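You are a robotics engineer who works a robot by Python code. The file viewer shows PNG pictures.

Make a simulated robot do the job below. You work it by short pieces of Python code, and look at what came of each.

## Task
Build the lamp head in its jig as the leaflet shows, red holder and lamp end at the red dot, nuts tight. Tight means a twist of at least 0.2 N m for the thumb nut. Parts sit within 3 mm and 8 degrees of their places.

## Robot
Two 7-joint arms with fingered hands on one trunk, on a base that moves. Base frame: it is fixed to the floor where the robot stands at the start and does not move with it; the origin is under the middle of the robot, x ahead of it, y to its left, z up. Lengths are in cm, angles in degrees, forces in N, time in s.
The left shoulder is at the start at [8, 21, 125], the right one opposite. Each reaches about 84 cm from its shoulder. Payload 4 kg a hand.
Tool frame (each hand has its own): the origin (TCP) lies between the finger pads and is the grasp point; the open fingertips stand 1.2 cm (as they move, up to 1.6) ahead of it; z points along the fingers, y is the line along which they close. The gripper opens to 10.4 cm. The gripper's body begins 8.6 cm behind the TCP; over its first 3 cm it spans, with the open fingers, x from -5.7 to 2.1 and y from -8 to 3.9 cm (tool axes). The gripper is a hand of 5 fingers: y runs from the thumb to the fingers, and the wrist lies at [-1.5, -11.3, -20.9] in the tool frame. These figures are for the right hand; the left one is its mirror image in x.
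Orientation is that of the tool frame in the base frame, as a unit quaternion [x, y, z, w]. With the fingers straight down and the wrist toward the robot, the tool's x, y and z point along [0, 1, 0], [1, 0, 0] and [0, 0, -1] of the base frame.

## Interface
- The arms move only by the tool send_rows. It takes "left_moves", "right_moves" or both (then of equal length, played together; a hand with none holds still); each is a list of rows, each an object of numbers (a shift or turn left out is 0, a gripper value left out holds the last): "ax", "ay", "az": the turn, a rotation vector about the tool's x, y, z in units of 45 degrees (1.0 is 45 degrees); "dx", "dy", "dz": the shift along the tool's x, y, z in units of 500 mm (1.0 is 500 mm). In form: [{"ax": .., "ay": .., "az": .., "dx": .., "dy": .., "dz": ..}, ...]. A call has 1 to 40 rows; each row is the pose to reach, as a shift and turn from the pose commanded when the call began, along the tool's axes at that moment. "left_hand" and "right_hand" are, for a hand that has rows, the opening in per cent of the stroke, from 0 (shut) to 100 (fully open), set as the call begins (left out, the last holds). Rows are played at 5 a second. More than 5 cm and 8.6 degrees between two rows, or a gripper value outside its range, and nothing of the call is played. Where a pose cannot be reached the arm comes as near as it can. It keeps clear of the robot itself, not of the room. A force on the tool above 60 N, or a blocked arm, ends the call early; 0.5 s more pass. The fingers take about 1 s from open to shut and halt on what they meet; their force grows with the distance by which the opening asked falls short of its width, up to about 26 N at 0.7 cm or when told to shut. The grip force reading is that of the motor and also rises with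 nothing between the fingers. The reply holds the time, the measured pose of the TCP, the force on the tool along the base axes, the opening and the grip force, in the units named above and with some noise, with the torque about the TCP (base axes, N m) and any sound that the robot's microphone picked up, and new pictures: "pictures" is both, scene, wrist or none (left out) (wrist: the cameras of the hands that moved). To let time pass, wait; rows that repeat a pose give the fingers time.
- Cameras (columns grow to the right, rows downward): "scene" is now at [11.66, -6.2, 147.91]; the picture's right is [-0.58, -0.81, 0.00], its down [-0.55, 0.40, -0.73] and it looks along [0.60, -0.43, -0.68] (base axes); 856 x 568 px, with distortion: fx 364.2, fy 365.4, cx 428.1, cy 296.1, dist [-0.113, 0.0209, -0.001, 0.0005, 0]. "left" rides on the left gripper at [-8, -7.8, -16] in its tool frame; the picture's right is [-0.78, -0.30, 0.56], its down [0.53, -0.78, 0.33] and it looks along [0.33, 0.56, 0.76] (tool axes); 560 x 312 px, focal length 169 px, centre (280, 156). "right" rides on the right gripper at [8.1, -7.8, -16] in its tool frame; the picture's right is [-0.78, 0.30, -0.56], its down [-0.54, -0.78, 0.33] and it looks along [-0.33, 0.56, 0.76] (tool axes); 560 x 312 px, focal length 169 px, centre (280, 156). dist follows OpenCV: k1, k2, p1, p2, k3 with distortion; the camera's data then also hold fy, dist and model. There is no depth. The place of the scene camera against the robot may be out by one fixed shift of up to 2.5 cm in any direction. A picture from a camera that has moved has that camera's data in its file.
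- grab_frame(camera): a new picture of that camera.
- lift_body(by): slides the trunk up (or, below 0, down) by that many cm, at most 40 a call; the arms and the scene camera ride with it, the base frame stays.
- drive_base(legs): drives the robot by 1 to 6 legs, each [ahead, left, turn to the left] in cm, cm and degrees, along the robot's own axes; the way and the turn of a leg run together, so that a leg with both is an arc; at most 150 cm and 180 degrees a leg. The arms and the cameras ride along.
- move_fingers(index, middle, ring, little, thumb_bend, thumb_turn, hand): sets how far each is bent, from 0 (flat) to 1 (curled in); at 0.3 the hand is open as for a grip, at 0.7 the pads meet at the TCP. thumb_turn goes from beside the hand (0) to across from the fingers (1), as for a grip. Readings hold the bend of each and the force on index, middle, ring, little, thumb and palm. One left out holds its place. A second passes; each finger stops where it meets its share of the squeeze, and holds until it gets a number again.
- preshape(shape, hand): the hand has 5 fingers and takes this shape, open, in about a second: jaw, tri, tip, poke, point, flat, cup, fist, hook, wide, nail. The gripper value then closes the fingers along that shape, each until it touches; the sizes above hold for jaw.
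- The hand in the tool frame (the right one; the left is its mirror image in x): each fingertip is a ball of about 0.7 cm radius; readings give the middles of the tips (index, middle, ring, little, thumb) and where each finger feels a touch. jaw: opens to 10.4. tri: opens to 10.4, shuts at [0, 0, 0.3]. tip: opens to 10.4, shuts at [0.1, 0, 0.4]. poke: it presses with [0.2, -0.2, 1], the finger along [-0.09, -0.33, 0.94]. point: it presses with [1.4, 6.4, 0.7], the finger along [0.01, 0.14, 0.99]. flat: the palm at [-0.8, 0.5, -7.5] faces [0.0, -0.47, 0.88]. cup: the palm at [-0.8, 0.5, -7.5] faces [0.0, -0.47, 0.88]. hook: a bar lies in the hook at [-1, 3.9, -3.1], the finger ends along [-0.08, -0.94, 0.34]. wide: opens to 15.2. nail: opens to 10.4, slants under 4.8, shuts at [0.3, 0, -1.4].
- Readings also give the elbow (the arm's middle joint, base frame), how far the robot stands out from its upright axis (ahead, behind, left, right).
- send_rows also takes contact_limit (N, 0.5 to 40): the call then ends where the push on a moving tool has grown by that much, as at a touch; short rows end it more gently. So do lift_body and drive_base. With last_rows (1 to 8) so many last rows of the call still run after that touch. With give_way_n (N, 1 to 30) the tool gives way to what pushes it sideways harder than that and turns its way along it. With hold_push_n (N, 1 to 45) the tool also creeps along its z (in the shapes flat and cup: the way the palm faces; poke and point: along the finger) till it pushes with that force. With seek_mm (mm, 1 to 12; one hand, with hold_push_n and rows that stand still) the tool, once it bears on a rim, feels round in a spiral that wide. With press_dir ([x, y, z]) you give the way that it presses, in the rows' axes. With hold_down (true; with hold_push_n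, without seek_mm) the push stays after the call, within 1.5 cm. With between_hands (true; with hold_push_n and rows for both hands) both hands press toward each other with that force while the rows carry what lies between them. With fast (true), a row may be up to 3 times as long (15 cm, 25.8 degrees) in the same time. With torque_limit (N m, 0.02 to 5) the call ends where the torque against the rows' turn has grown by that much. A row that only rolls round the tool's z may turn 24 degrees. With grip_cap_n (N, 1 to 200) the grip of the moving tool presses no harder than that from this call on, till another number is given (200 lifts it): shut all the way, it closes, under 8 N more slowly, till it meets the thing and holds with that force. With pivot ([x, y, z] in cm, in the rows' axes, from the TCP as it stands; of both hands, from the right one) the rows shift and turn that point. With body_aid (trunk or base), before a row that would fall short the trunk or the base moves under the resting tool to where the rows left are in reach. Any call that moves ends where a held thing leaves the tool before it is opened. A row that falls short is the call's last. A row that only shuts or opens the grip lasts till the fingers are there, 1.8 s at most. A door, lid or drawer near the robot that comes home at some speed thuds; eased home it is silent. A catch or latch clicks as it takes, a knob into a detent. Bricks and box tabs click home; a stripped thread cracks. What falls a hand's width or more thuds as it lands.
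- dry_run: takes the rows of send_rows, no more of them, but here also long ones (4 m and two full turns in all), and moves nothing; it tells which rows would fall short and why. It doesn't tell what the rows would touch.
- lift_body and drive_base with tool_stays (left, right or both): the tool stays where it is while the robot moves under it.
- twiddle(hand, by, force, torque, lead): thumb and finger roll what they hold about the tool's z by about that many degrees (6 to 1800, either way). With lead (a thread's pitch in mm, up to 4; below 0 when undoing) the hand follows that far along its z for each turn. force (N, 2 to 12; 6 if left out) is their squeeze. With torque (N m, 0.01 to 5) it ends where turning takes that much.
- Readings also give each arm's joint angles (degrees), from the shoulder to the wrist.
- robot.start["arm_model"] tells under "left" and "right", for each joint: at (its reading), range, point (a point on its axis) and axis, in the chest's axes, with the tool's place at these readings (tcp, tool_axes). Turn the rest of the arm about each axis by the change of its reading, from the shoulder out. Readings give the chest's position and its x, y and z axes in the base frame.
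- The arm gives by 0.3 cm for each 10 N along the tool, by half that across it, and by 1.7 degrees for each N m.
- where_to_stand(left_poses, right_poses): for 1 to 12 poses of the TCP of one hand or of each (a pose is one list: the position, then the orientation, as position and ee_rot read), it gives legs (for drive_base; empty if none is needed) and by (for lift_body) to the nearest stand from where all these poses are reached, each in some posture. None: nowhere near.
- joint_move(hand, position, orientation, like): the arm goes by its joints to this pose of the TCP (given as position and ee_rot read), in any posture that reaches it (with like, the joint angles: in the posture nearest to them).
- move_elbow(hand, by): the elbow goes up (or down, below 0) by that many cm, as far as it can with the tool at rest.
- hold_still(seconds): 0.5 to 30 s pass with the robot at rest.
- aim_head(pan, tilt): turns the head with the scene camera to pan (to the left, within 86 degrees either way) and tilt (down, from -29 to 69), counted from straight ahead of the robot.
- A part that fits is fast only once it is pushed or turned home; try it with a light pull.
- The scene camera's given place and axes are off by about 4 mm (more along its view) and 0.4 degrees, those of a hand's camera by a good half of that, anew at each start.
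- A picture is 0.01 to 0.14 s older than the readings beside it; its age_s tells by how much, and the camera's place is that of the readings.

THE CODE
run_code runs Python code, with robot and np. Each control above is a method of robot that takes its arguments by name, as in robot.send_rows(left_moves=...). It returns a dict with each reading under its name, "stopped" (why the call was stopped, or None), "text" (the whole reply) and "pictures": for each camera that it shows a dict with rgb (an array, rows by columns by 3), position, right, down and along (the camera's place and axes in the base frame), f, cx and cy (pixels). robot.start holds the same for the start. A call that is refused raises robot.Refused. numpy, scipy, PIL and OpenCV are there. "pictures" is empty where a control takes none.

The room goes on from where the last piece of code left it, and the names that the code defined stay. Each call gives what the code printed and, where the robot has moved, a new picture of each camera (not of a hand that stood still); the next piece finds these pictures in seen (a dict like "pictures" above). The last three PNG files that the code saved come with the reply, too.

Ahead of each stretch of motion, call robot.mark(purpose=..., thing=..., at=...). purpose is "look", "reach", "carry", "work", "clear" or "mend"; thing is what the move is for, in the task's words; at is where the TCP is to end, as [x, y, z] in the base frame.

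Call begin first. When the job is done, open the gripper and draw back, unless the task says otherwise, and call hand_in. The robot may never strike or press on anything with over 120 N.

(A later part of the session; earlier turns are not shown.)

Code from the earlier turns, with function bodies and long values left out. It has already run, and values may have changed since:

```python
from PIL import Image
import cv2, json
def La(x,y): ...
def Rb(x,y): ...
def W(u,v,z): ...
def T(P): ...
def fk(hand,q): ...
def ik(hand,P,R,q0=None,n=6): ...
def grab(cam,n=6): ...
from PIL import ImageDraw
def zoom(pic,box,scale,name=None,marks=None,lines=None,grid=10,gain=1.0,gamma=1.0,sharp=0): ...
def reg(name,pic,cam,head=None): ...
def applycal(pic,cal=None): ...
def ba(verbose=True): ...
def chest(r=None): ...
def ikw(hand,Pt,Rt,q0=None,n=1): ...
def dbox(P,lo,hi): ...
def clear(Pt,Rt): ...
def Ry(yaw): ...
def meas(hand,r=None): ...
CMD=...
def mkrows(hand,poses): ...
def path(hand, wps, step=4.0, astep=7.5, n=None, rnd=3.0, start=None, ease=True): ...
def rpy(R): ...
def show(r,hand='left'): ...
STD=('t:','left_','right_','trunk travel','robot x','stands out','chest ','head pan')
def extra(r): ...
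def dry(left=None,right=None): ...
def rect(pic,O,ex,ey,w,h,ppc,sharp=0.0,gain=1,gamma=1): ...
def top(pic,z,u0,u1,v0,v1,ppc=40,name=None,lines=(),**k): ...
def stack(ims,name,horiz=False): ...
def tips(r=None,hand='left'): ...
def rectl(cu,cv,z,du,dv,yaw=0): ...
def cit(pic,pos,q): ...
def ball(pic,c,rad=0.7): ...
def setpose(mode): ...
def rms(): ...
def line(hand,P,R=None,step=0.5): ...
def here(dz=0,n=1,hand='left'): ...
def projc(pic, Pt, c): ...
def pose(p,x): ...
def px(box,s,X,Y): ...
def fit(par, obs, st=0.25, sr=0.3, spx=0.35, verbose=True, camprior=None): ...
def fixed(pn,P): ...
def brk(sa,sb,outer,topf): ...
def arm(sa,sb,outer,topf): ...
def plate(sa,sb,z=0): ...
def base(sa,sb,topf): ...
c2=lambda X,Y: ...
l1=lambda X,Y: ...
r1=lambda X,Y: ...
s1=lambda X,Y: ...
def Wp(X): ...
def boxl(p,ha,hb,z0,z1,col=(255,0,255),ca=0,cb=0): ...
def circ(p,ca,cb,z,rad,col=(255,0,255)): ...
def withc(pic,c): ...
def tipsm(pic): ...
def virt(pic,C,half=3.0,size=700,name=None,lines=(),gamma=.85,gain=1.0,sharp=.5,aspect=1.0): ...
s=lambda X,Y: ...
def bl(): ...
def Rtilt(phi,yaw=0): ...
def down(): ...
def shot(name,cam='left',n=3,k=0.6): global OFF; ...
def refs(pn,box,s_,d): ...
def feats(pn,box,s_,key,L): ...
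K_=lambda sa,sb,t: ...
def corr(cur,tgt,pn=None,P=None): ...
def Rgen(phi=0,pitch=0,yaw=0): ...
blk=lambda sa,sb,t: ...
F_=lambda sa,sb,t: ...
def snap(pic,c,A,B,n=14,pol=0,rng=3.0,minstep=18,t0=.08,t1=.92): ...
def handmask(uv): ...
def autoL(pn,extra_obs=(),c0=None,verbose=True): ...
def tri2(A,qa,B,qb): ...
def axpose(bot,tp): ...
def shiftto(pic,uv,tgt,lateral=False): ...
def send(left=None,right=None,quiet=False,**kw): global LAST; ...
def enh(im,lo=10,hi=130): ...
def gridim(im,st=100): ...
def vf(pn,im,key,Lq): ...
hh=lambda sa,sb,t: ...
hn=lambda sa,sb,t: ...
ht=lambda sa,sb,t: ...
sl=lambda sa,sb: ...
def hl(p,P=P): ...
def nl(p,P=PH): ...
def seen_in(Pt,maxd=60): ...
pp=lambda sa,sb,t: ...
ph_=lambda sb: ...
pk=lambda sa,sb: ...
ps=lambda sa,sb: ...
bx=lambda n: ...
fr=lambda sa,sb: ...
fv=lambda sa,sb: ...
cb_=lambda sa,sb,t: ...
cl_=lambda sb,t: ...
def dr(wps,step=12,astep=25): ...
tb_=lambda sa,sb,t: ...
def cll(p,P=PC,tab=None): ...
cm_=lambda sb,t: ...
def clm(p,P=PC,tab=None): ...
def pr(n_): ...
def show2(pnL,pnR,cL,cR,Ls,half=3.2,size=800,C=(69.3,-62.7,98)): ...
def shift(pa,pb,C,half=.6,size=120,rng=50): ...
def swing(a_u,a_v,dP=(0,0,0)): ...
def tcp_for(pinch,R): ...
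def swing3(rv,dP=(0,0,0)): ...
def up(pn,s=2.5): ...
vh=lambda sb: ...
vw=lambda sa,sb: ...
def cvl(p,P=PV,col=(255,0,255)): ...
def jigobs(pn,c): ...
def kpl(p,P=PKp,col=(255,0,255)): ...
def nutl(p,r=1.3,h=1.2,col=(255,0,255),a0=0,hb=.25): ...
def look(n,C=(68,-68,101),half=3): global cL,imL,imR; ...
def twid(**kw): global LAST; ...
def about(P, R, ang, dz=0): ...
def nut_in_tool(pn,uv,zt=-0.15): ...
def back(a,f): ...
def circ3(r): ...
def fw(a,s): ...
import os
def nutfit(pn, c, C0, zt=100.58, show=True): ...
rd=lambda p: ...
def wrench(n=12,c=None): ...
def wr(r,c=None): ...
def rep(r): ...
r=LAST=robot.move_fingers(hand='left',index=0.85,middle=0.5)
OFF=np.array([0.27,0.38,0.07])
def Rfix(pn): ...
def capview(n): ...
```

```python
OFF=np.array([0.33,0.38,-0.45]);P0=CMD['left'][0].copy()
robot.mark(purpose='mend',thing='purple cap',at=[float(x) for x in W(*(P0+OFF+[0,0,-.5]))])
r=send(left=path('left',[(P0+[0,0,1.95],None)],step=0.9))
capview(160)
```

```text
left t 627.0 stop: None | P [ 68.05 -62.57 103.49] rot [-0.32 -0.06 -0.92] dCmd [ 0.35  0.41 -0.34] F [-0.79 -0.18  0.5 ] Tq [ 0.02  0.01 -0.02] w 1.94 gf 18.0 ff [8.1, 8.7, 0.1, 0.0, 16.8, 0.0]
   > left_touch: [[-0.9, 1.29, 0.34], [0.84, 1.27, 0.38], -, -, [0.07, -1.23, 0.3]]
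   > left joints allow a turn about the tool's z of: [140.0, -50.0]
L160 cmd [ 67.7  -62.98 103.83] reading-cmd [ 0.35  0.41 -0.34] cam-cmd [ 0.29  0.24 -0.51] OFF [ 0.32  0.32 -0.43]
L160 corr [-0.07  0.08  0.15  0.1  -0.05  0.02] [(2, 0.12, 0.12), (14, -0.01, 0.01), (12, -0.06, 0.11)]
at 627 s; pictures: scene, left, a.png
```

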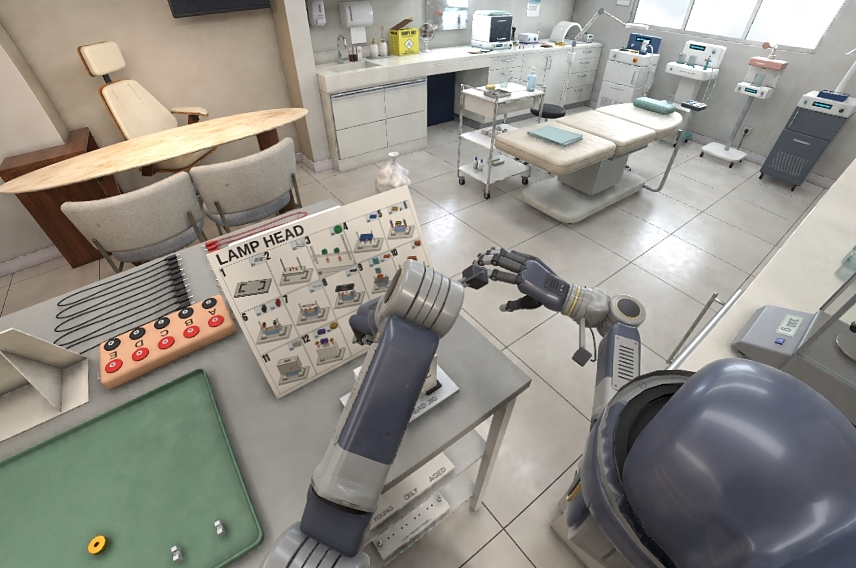

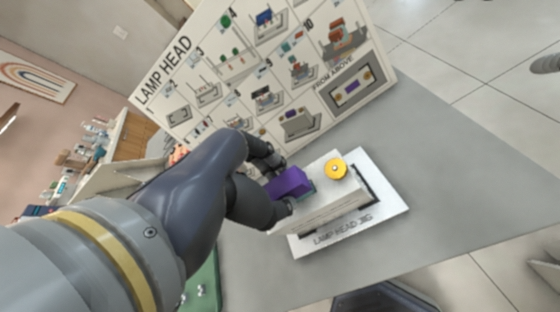

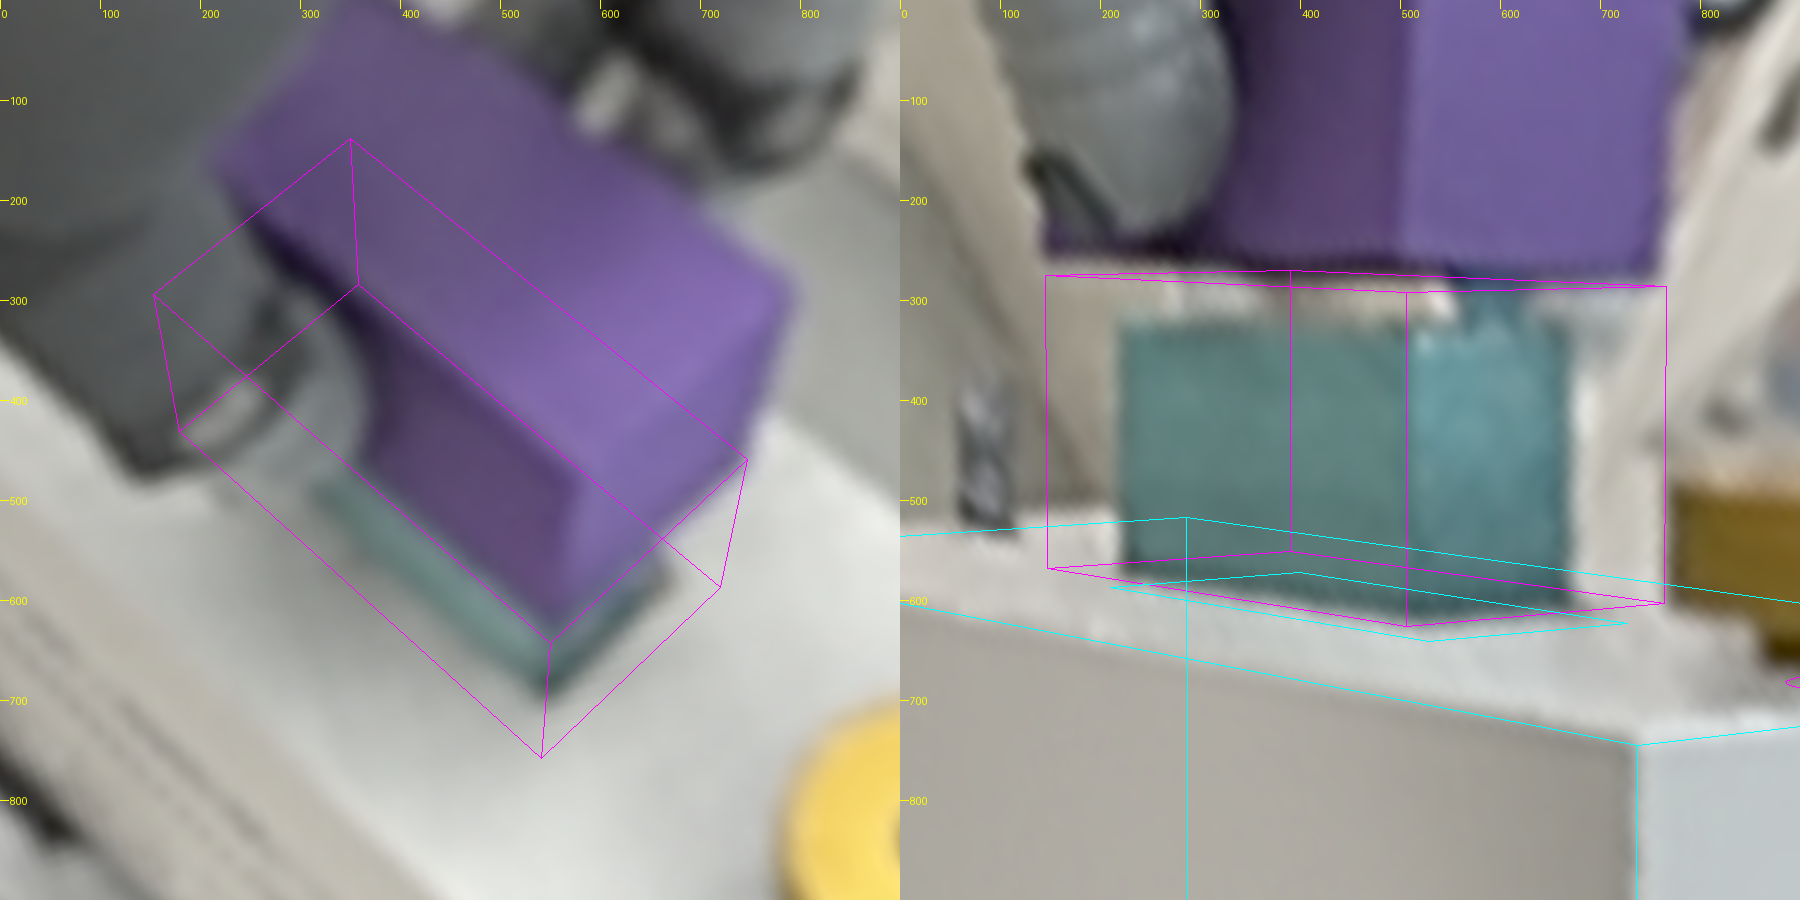

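```python
P0=CMD['left'][0].copy()
r=send(left=path('left',[(P0+[0,0,-2.45],None)],step=0.4),contact_limit=3)
if r['stopped'] is None or meas('left')[0][2]<101.4:
    r=send(left=here(0,5),hold_push_n=6)
capview(161)
```

```text
left t 629.0 stop: None | P [ 68.06 -62.57 100.98] rot [-0.39 -0.15 -0.92] dCmd [ 0.36  0.41 -0.4 ] F [ 0.37 -1.04  1.7 ] Tq [ 0.03 -0.06  0.01] w 1.95 gf 18.0 ff [8.0, 9.1, 0.1, 0.0, 17.2, 0.0]
   > left_touch: [[-0.96, 1.31, 0.33], [0.88, 1.22, 0.38], -, -, [0.06, -1.22, 0.29]]
   > left joints allow a turn about the tool's z of: [140.0, -50.0]
left t 630.3 stop: None | P [ 68.11 -62.68 100.88] rot [-0.52 -0.34 -0.76] dCmd [ 0.41  0.3  -0.43] F [1.19 0.53 5.7 ] Tq [ 0.04 -0.05 -0.02] w 1.9 gf 18.3 ff [8.4, 8.8, 0.0, 0.0, 17.0, 0.1]
   > left_mean force: [0.11, -0.32, 4.6]
   > left_touch: [[-0.89, 1.19, 0.33], [0.95, 1.17, 0.4], -, -, [-0.03, -1.27, 0.24]]
   > right_mean force: [0.3, -0.13, 0.04]
   > left joints allow a turn about the tool's z of: [140.0, -50.0]
L161 cmd [ 67.7  -62.98 101.31] reading-cmd [ 0.41  0.3  -0.43] cam-cmd [ 0.28  0.3  -0.44] OFF [ 0.34  0.3  -0.44]
L161 corr [-0.08  0.11  0.21  0.11 -0.07  0.14] [(2, 0.14, 0.14), (14, -0.01, 0.02), (12, -0.06, 0.12)]
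at 630 s; pictures: scene, left, a.png
```

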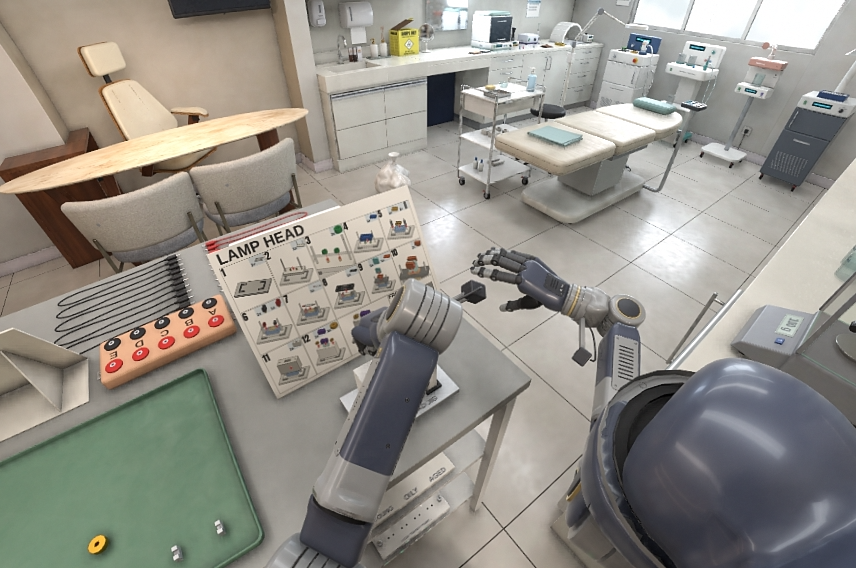

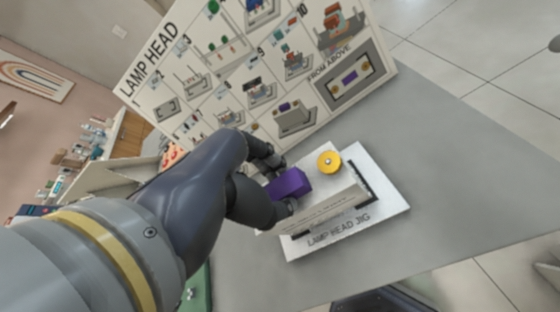

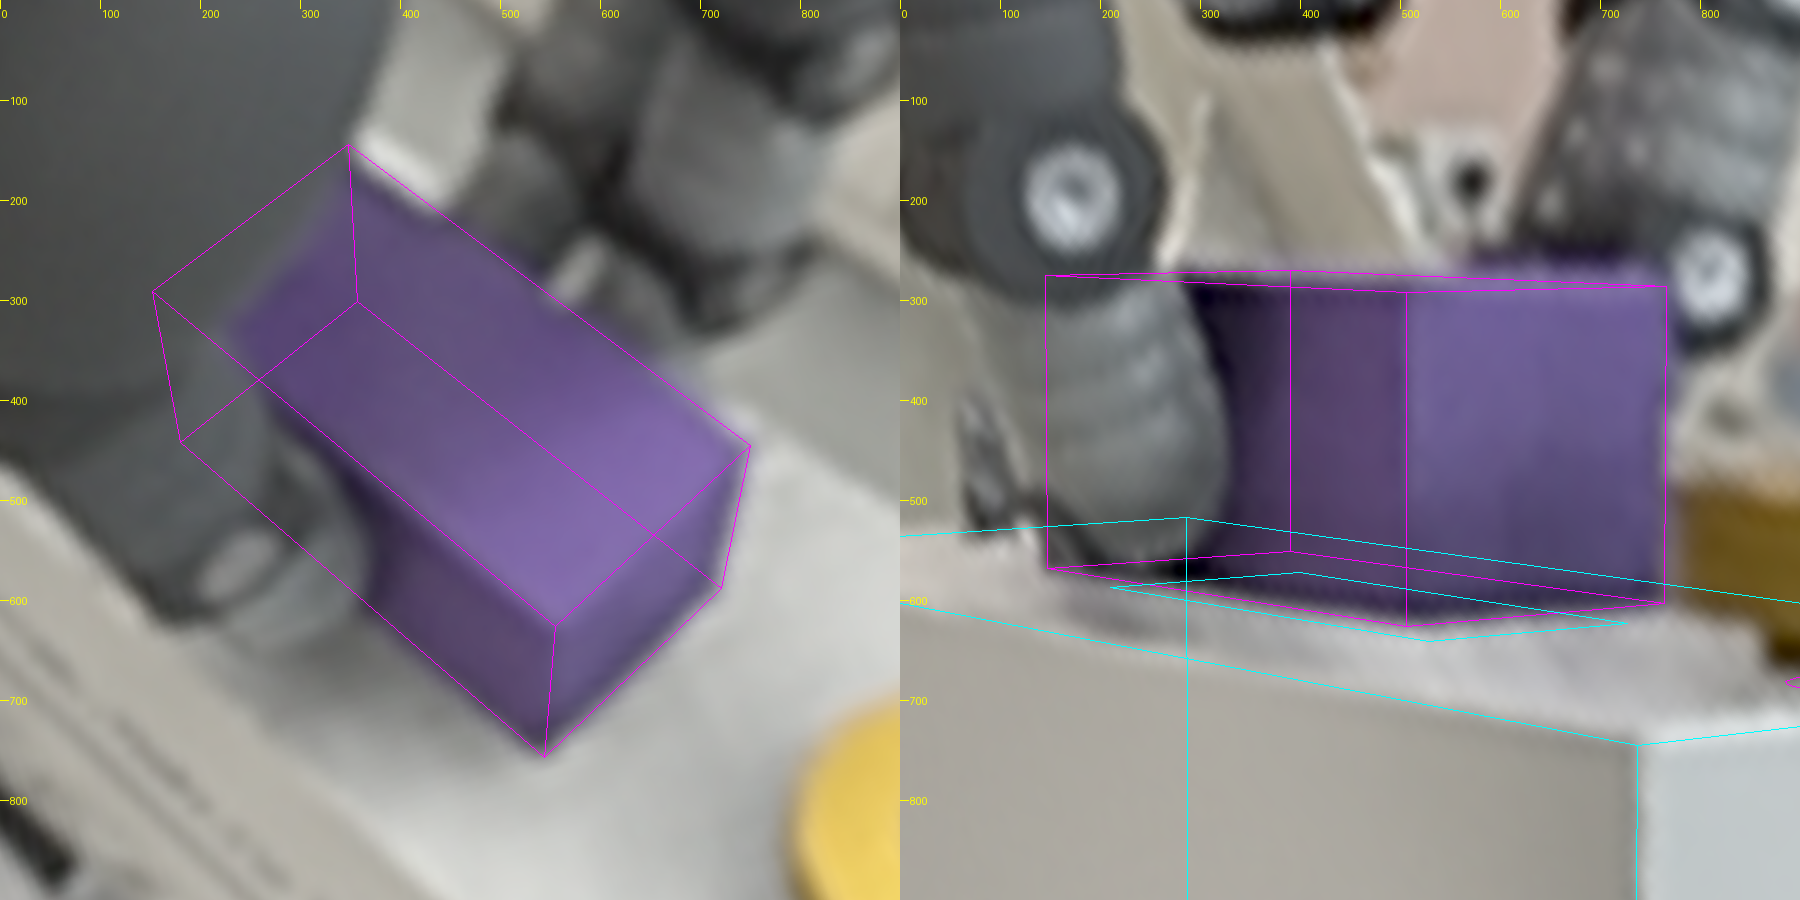

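```python
print(LAST['text'][:1200])
def subshift(pa,pb,C,half=1.5):
    A=cv2.cvtColor(np.array(virt(Rfix(pa),C,half=half,size=150,sharp=0,gamma=1)),cv2.COLOR_RGB2GRAY).astype(np.float32)
    B=cv2.cvtColor(np.array(virt(Rfix(pb),C,half=half,size=150,sharp=0,gamma=1)),cv2.COLOR_RGB2GRAY).astype(np.float32)
    w=np.eye(2,3,dtype=np.float32)
    try: cc,w=cv2.findTransformECC(A,B,w,cv2.MOTION_TRANSLATION,(3,100,1e-6),None,1)
    except Exception: return None
    return (w[:,2]*2*half/150).round(3).tolist(),round(cc,2)
for pb in('R121','R123','R129','R133','R156','R158','R160','R161'):
    print(pb,'text',subshift('R120',pb,(65.2,-64,96.5)),'corner',subshift('R120',pb,(65.2,-69.4,91.0)),'bg',subshift('R120',pb,(74,-72.7,89.4)))
C=(68,-62.6,100.6)
ims=[]
for p in('R120','R160','R123','R161'):
    im=gridim(virt(Rfix(p),C,half=1.8,aspect=2.0,size=450,gamma=.7));ImageDraw.Draw(im).text((20,30),p,fill=(255,0,0));ims.append(im)
stack([ims[0],ims[1]],'t1.png',True);stack([ims[2],ims[3]],'t2.png',True);stack([Image.open('t1.png'),Image.open('t2.png')],'a.png');os.remove('t1.png');os.remove('t2.png')
```

```text
t: 630.3
left_position: [42.99, -81.97, 100.88]
left_ee_rot: [0.821, 0.57, -0.002, 0.005]
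left_ft_force: [1.3, 0.1, 5.7]
left_mean force: [0.11, -0.32, 4.6]
left_ft_torque: [0.02, -0.06, -0.02]
left_grip_width: 1.9
left_grip_force: 18.3
left_shape: tri
left_bend: [0.63, 0.64, 1.0, 1.0, 0.62, 1.0]
left_finger forces: [8.4, 8.8, 0.0, 0.0, 17.0, 0.1]
left_fingertips: [[-0.8, 1.61, 0.45], [0.88, 1.64, 0.35], [2.46, -0.4, -6.53], [3.68, -0.53, -7.08], [0.0, -1.83, 0.24]]
left_touch: [[-0.89, 1.19, 0.33], [0.95, 1.17, 0.4], -, -, [-0.03, -1.27, 0.24]]
left_joint angles: [-54.4, 54.2, -6.2, 62.9, -26.1, -94.7, 51.5]
left_elbow: [28.46, -50.32, 106.54]
right_position: [36.43, -104.17, 103.33]
right_ee_rot: [0.522, 0.689, 0.305, 0.398]
right_ft_force: [-0.1, -0.8, 0.2]
right_mean force: [0.3, -0.13, 0.04]
right_ft_torque: [-0.03, 0.03, -0.01]
right_grip_width: 10.35
right_grip_force: 0.0
right_shape: jaw
right_bend: [0.3, 0.3, 0.3, 0.3, 0.3, 0.97]
right_finger forces: [0.0, 0.0, 0.1, 0.1, 0.0, 0.1]
right_fingertips: [[0.58, 5.71, 0.29], [-1.15, 5.9, 0.4], [-2.77, 5.9, -0.04], [-4.29, 5.7, -1.94], [-0.01, -5.92, 0.22]]
right_joint angles: [77.3, 28.7, -22.7, 71.4, 106.4, -84.6, -96.0]
right_
R121 text ([-0.02199999988079071, -0.019999999552965164], 0.99) corner ([-0.003000000026077032, -0.013000000268220901], 0.99) bg ([-0.028999999165534973, -0.006000000052154064], 0.99)
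R123 text ([0.007000000216066837, 0.003000000026077032], 0.97) corner ([0.004000000189989805, -0.0], 0.99) bg ([-0.014000000432133675, 0.014999999664723873], 1.0)
R129 text ([0.03500000014901161, 0.01899999938905239], 0.99) corner ([0.012000000104308128, 0.004999999888241291], 0.99) bg ([-0.012000000104308128, 0.03200000151991844], 0.97)
R133 text ([0.07100000232458115, -0.008999999612569809], 0.92) corner ([-0.003000000026077032, 0.004000000189989805], 0.99) bg ([-0.027000000700354576, 0.03099999949336052], 0.96)
R156 text ([0.1420000046491623, 0.008999999612569809], 0.95) corner ([0.05000000074505806, 0.010999999940395355], 0.99) bg ([0.02800000086426735, 0.03400000184774399], 0.96)
R158 text ([0.08399999886751175, -0.00800000037997961], 0.94) corner ([-0.0, -0.0020000000949949026], 1.0) bg ([-0.010999999940395355, 0.014000000432133675], 1.0)
R160 text ([0.07599999755620956, -0.02199999988079071], 0.98) corner ([0.0020000000949949026, -0.012000000104308128], 0.99) bg ([-0.014000000432133675, 0.012000000104308128], 0.94)
R161 text ([0.10999999940395355, -0.004000000189989805], 0.98) corner ([0.019999999552965164, 0.0010000000474974513], 0.99) bg ([0.003000000026077032, 0.01600000075995922], 0.95)
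at 630 s; pictures: a.png
```

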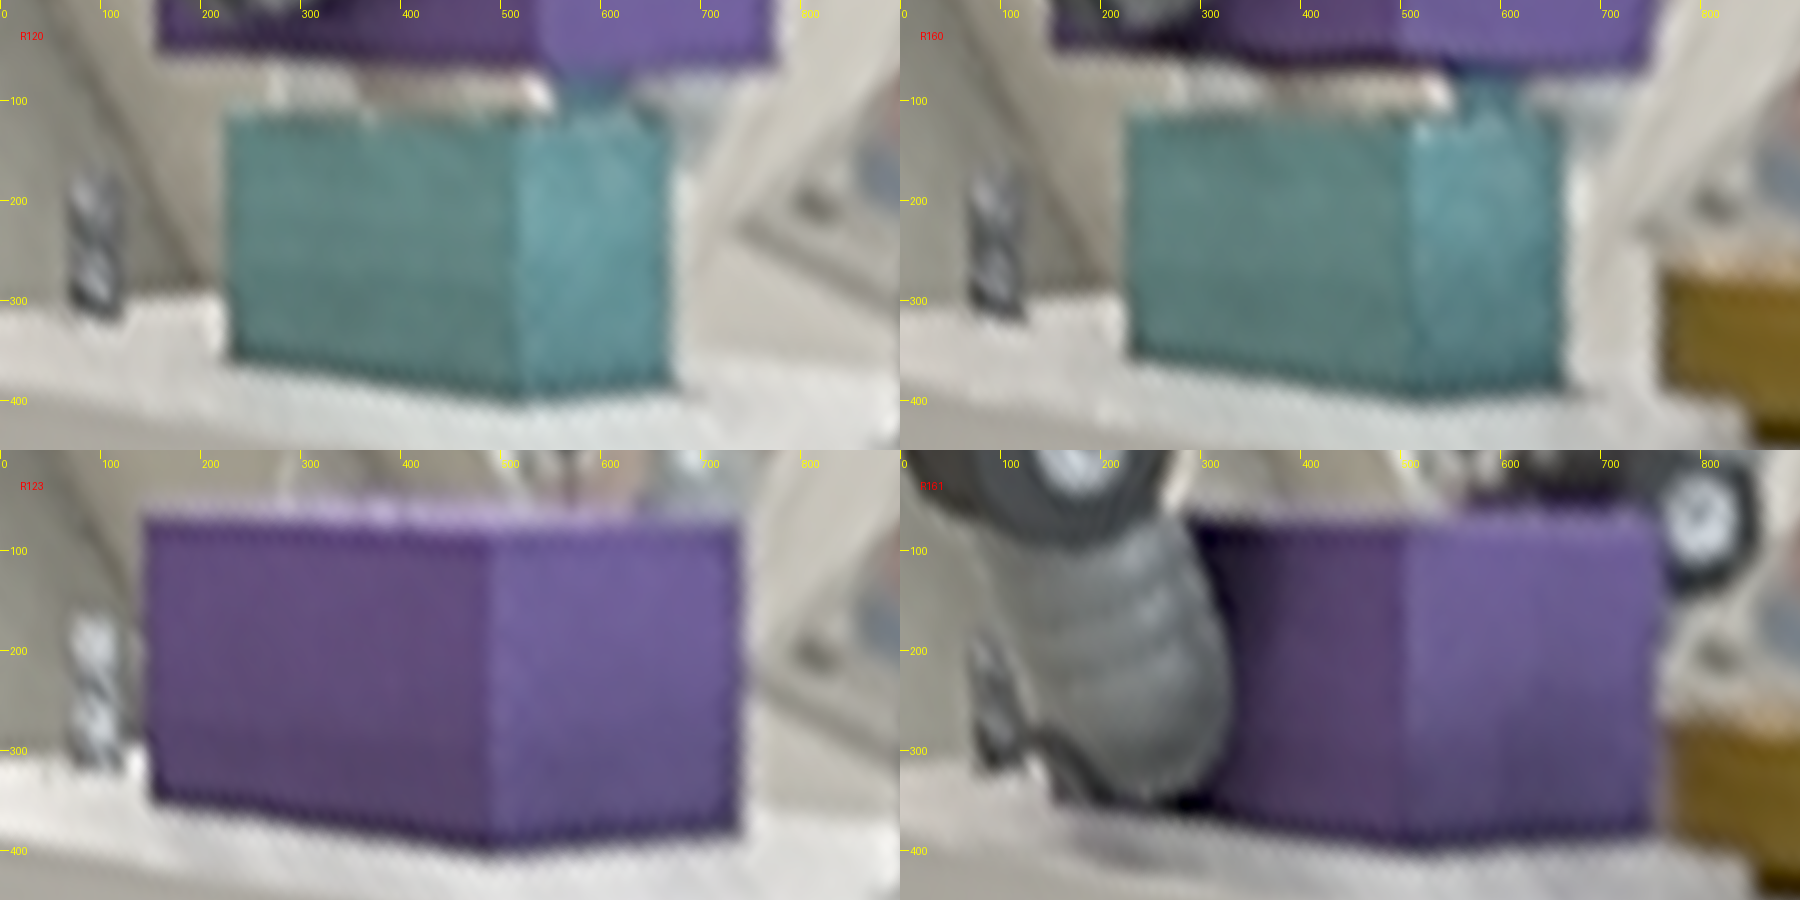

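```python
P0,R0c=CMD['left'];P0=P0.copy()
robot.mark(purpose='mend',thing='purple cap',at=[float(x) for x in W(*(P0+OFF+[-.12,0,0]))])
r=send(left=here(0.4,1)+here(0.75,3));z1=meas('left')[0][2]
if r['left_mean force'][2]>-1.2:
    Pn=P0+[-.12,0.0,0];Rn=Ry(-1.5)
    r=send(left=[(Pn+[0,0,.8],Rn)]+[(Pn+[0,0,d],Rn) for d in(.6,.45,.3,.15,0)],contact_limit=4)
capview(162)
```

```text
left t 631.3 stop: None | P [ 68.1  -62.52 101.34] rot [-0.41  0.01 -0.92] dCmd [ 0.4   0.46 -0.72] F [-0.06 -0.13  0.6 ] Tq [-0.02 -0.02  0.  ] w 1.84 gf 17.6 ff [8.9, 7.8, 0.1, 0.0, 16.6, 0.1]
   > left_mean force: [0.32, -0.19, -0.41]
   > left_touch: [[-0.74, 1.12, 0.36], [0.82, 1.17, 0.33], -, -, [-0.04, -1.3, 0.29]]
   > right_mean force: [-0.02, 0.28, -0.06]
   > left joints allow a turn about the tool's z of: [140.0, -50.0]
left t 633.2 stop: stopped in row 6 (left hand): the force on the tool changed by as much as was asked; the commanded pose now lies on the row's line, as far along as the tool got | P [ 67.87 -62.51 101.02] rot [-0.39 -0.15 -1.81] dCmd [ 0.29  0.47 -0.44] F [ 1.33 -0.16  0.7 ] Tq [ 0.04 -0.09  0.02] w 1.84 gf 18.1 ff [9.4, 8.7, 0.0, 0.1, 16.2, 0.0]
   > left_touch: [[-0.79, 1.12, 0.39], [0.94, 1.22, 0.41], -, -, [0.01, -1.32, 0.34]]
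   > left joints allow a turn about the tool's z of: [130.0, -50.0]
   > stopped in row 6 (left hand): the force on the tool changed by as much as was asked; the commanded pose now lies on the row's line, as far along as the tool got
L162 cmd [ 67.58 -62.98 101.46] reading-cmd [ 0.29  0.47 -0.44] cam-cmd [ 0.36  0.32 -0.52] OFF [ 0.33  0.4  -0.48]
L162 corr [-0.05  0.08  0.2   0.09 -0.08  0.07] [(2, 0.13, 0.13), (14, 0.0, 0.0), (12, -0.07, 0.12)]
at 633 s; pictures: scene, a.png
```

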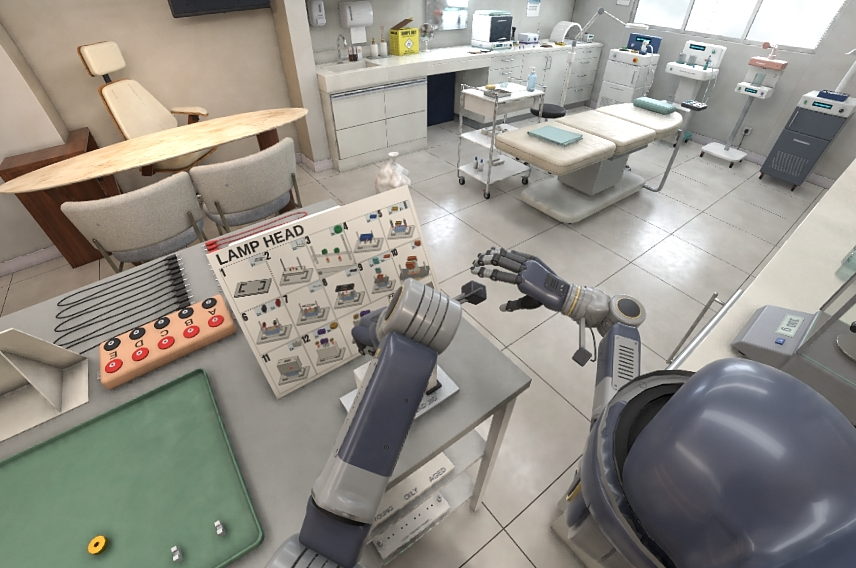

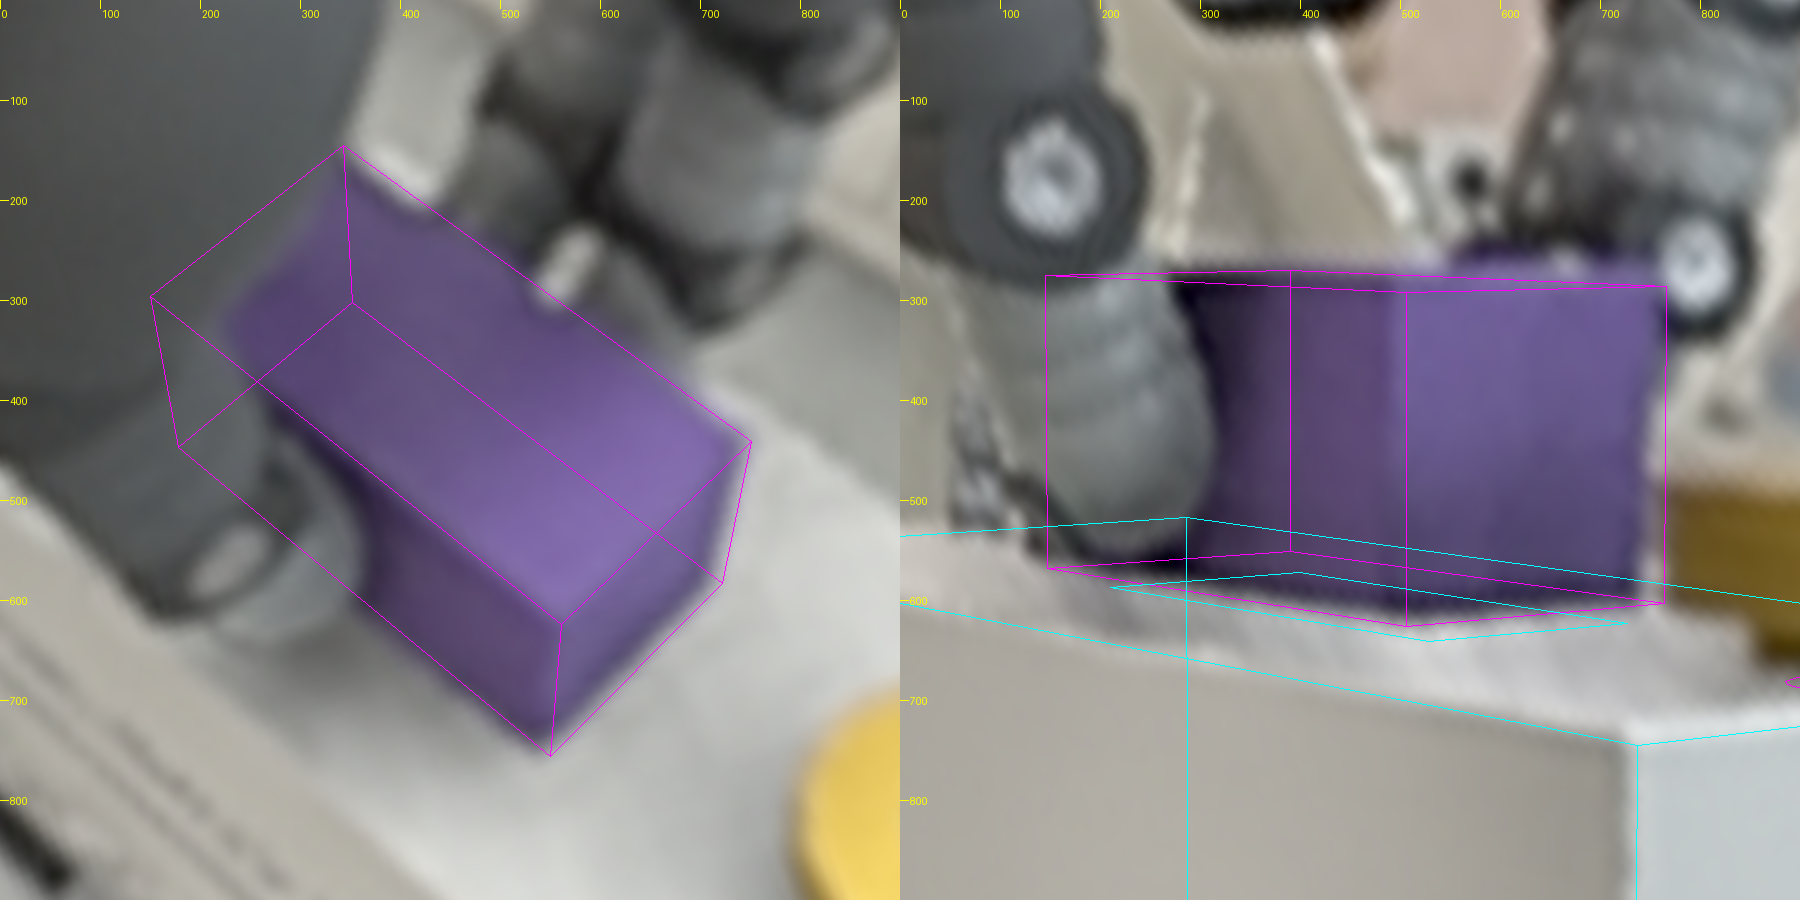

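```python
P0,R0c=CMD['left'];P0=P0.copy()
robot.mark(purpose='work',thing='purple cap',at=[float(x) for x in W(*(P0+OFF+[.08,0,.6]))])
r=send(left=[(P0+[.08,0,.3],R0c),(P0+[.08,0,.65],R0c)])
r=LAST=robot.hold_still(seconds=2.0);print(T(r['left_mean force']) if False else r['left_mean force'],r['right_mean force'],[l for l in r['text'].split('\n') if not l.startswith(STD)])
capview(163)
C=(68,-62.6,99.9)
stack([gridim(virt(Rfix(p),C,half=1.0,aspect=2.6,size=350,gamma=.5,gain=1.3)) for p in('R159','R163','R160')],'b.png')
```

```text
left t 633.9 stop: None | P [ 67.97 -62.46 101.64] rot [-0.32 -0.06 -1.81] dCmd [ 0.31  0.52 -0.47] F [-0.09 -0.03 -0.3 ] Tq [-0.02  0.02  0.  ] w 1.84 gf 18.5 ff [9.0, 8.2, 0.0, 0.0, 16.6, 0.0]
   > left_touch: [[-0.77, 1.26, 0.5], [0.79, 1.2, 0.4], -, -, [-0.07, -1.3, 0.31]]
   > left joints allow a turn about the tool's z of: [130.0, -50.0]
[-0.05, -0.1, -0.09] [0.12, 0.02, 0.18] []
L163 cmd [ 67.66 -62.98 102.11] reading-cmd [ 0.33  0.49 -0.46] cam-cmd [ 0.3   0.37 -0.5 ] OFF [ 0.32  0.43 -0.48]
L163 corr [-0.08  0.04  0.18  0.08 -0.06  0.03] [(2, 0.13, 0.13), (14, -0.01, 0.02), (12, 0.0, 0.08)]
at 636 s; pictures: scene, left, a.png, b.png
```

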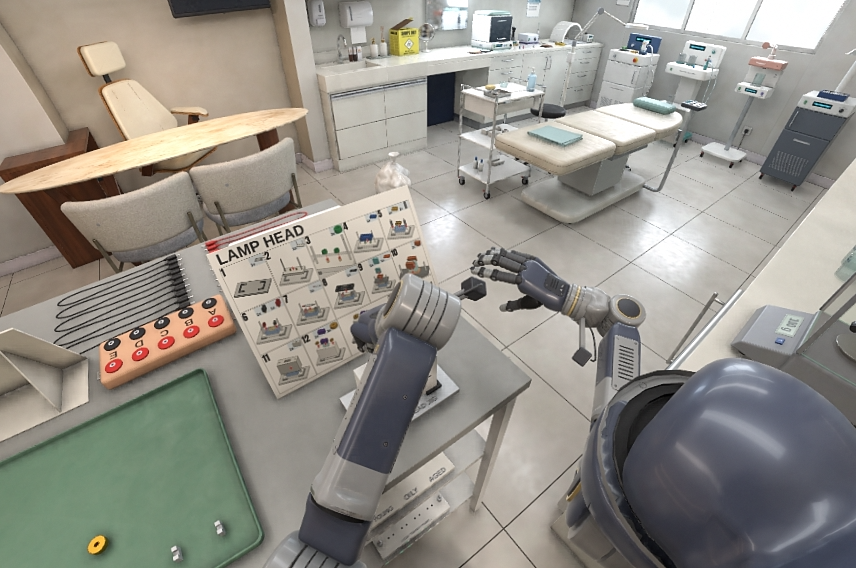

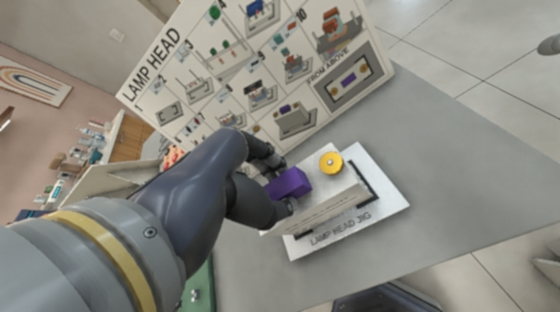

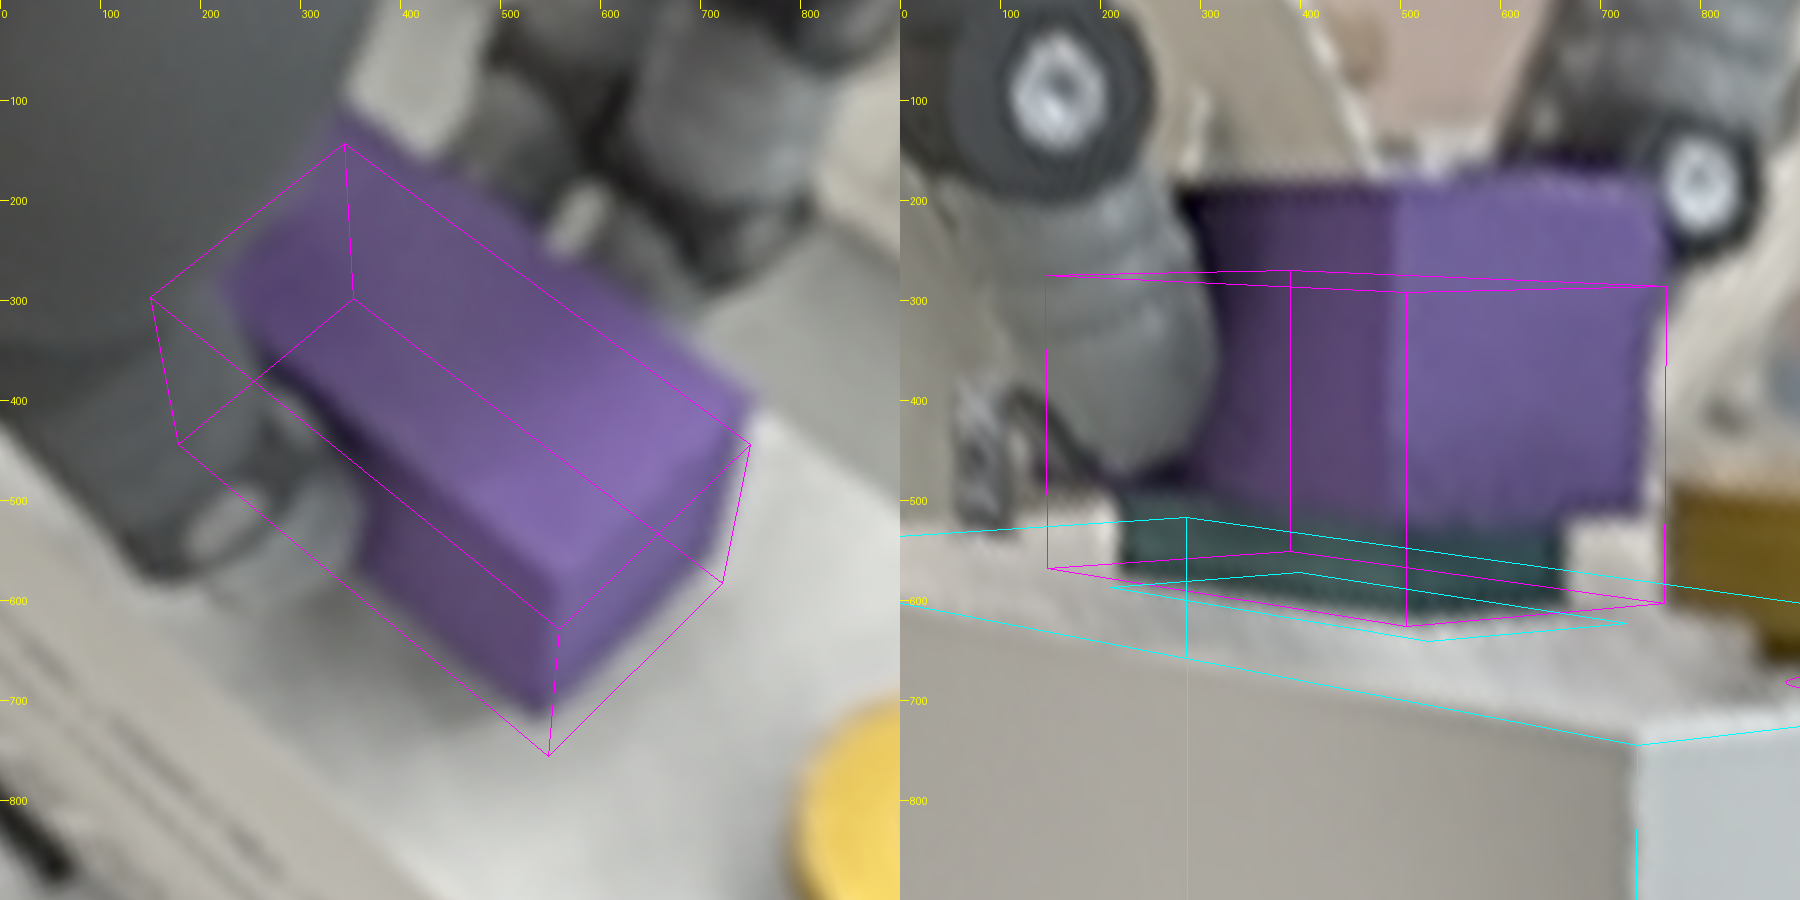

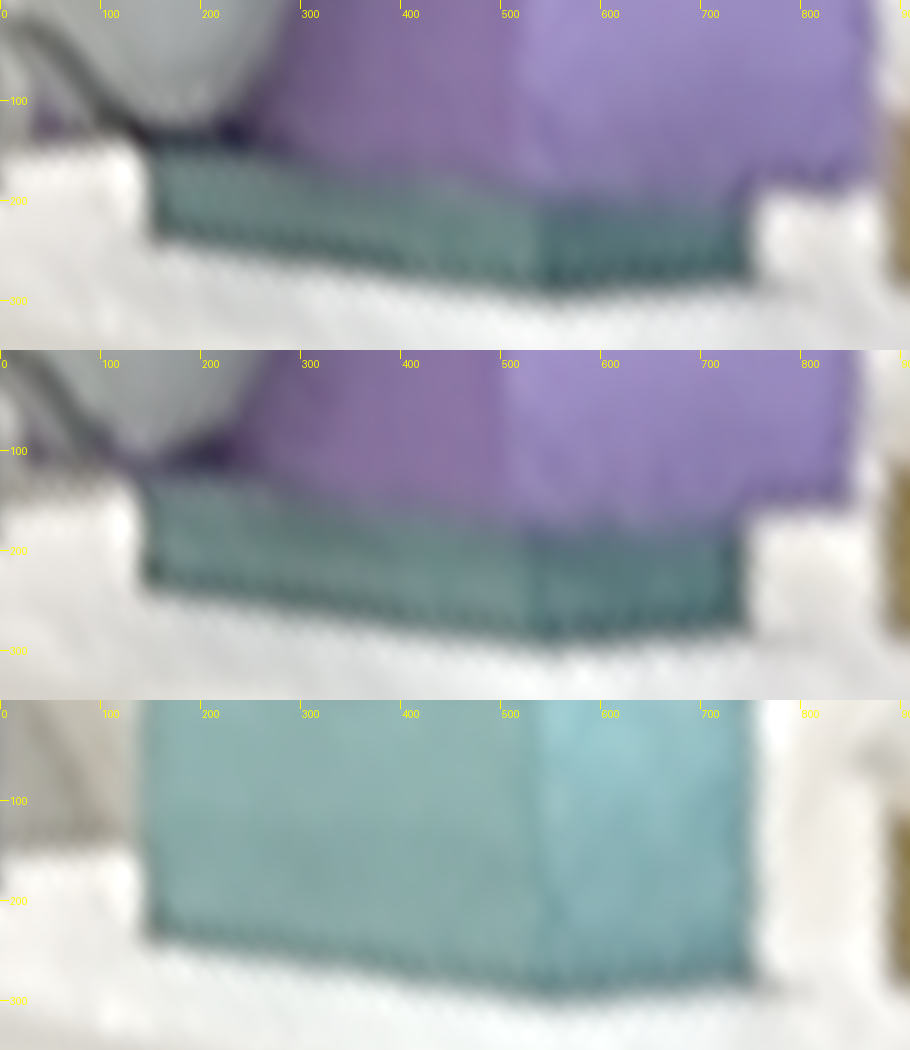

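```python
P0,R0c=CMD['left'];P0=P0.copy()
robot.mark(purpose='mend',thing='purple cap',at=[float(x) for x in W(*(P0+OFF+[0,0,-.7]))])
r=send(left=[(P0+[0.02,-.03,-.3],R0c),(P0+[0.03,-.05,-.6],R0c)],quiet=True)
r=send(left=here(0,7),hold_push_n=14)
capview(164)
for C in [(66.8,-65,101.8),(66.8,-65,99.5),(65.2,-69.4,99.3)]: print(C,subshift('R156','R164',C,half=.6))
```

```text
left t 638.5 stop: None | P [ 68.2  -62.65 100.82] rot [-0.69 -0.78 -2.32] dCmd [ 0.51  0.38 -0.48] F [ 1.58  0.03 14.1 ] Tq [ 0.   -0.07  0.02] w 1.94 gf 17.8 ff [10.2, 9.6, 0.0, 0.0, 18.4, 0.0]
   > left_mean force: [0.64, 0.71, 11.23]
   > left_touch: [[-0.76, 1.16, 0.28], [0.91, 1.17, 0.44], -, -, [0.08, -1.32, 0.32]]
   > right_mean force: [-0.05, -0.24, 0.19]
   > left joints allow a turn about the tool's z of: [130.0, -50.0]
   > heard: snap
L164 cmd [ 67.69 -63.03 101.3 ] reading-cmd [ 0.51  0.38 -0.48] cam-cmd [ 0.49  0.41 -0.48] OFF [ 0.5   0.39 -0.48]
L164 corr [-0.08  0.04  0.18  0.07 -0.06  0.14] [(3, 0.15, 0.15), (14, 0.0, 0.02), (13, -0.0, 0.1)]
(66.8, -65, 101.8) ([-0.017999999225139618, -0.026000000536441803], 0.97)
(66.8, -65, 99.5) ([-0.014999999664723873, -0.032999999821186066], 0.99)
(65.2, -69.4, 99.3) ([-0.052000001072883606, -0.004000000189989805], 0.99)
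at 639 s; pictures: scene, left, a.png
```

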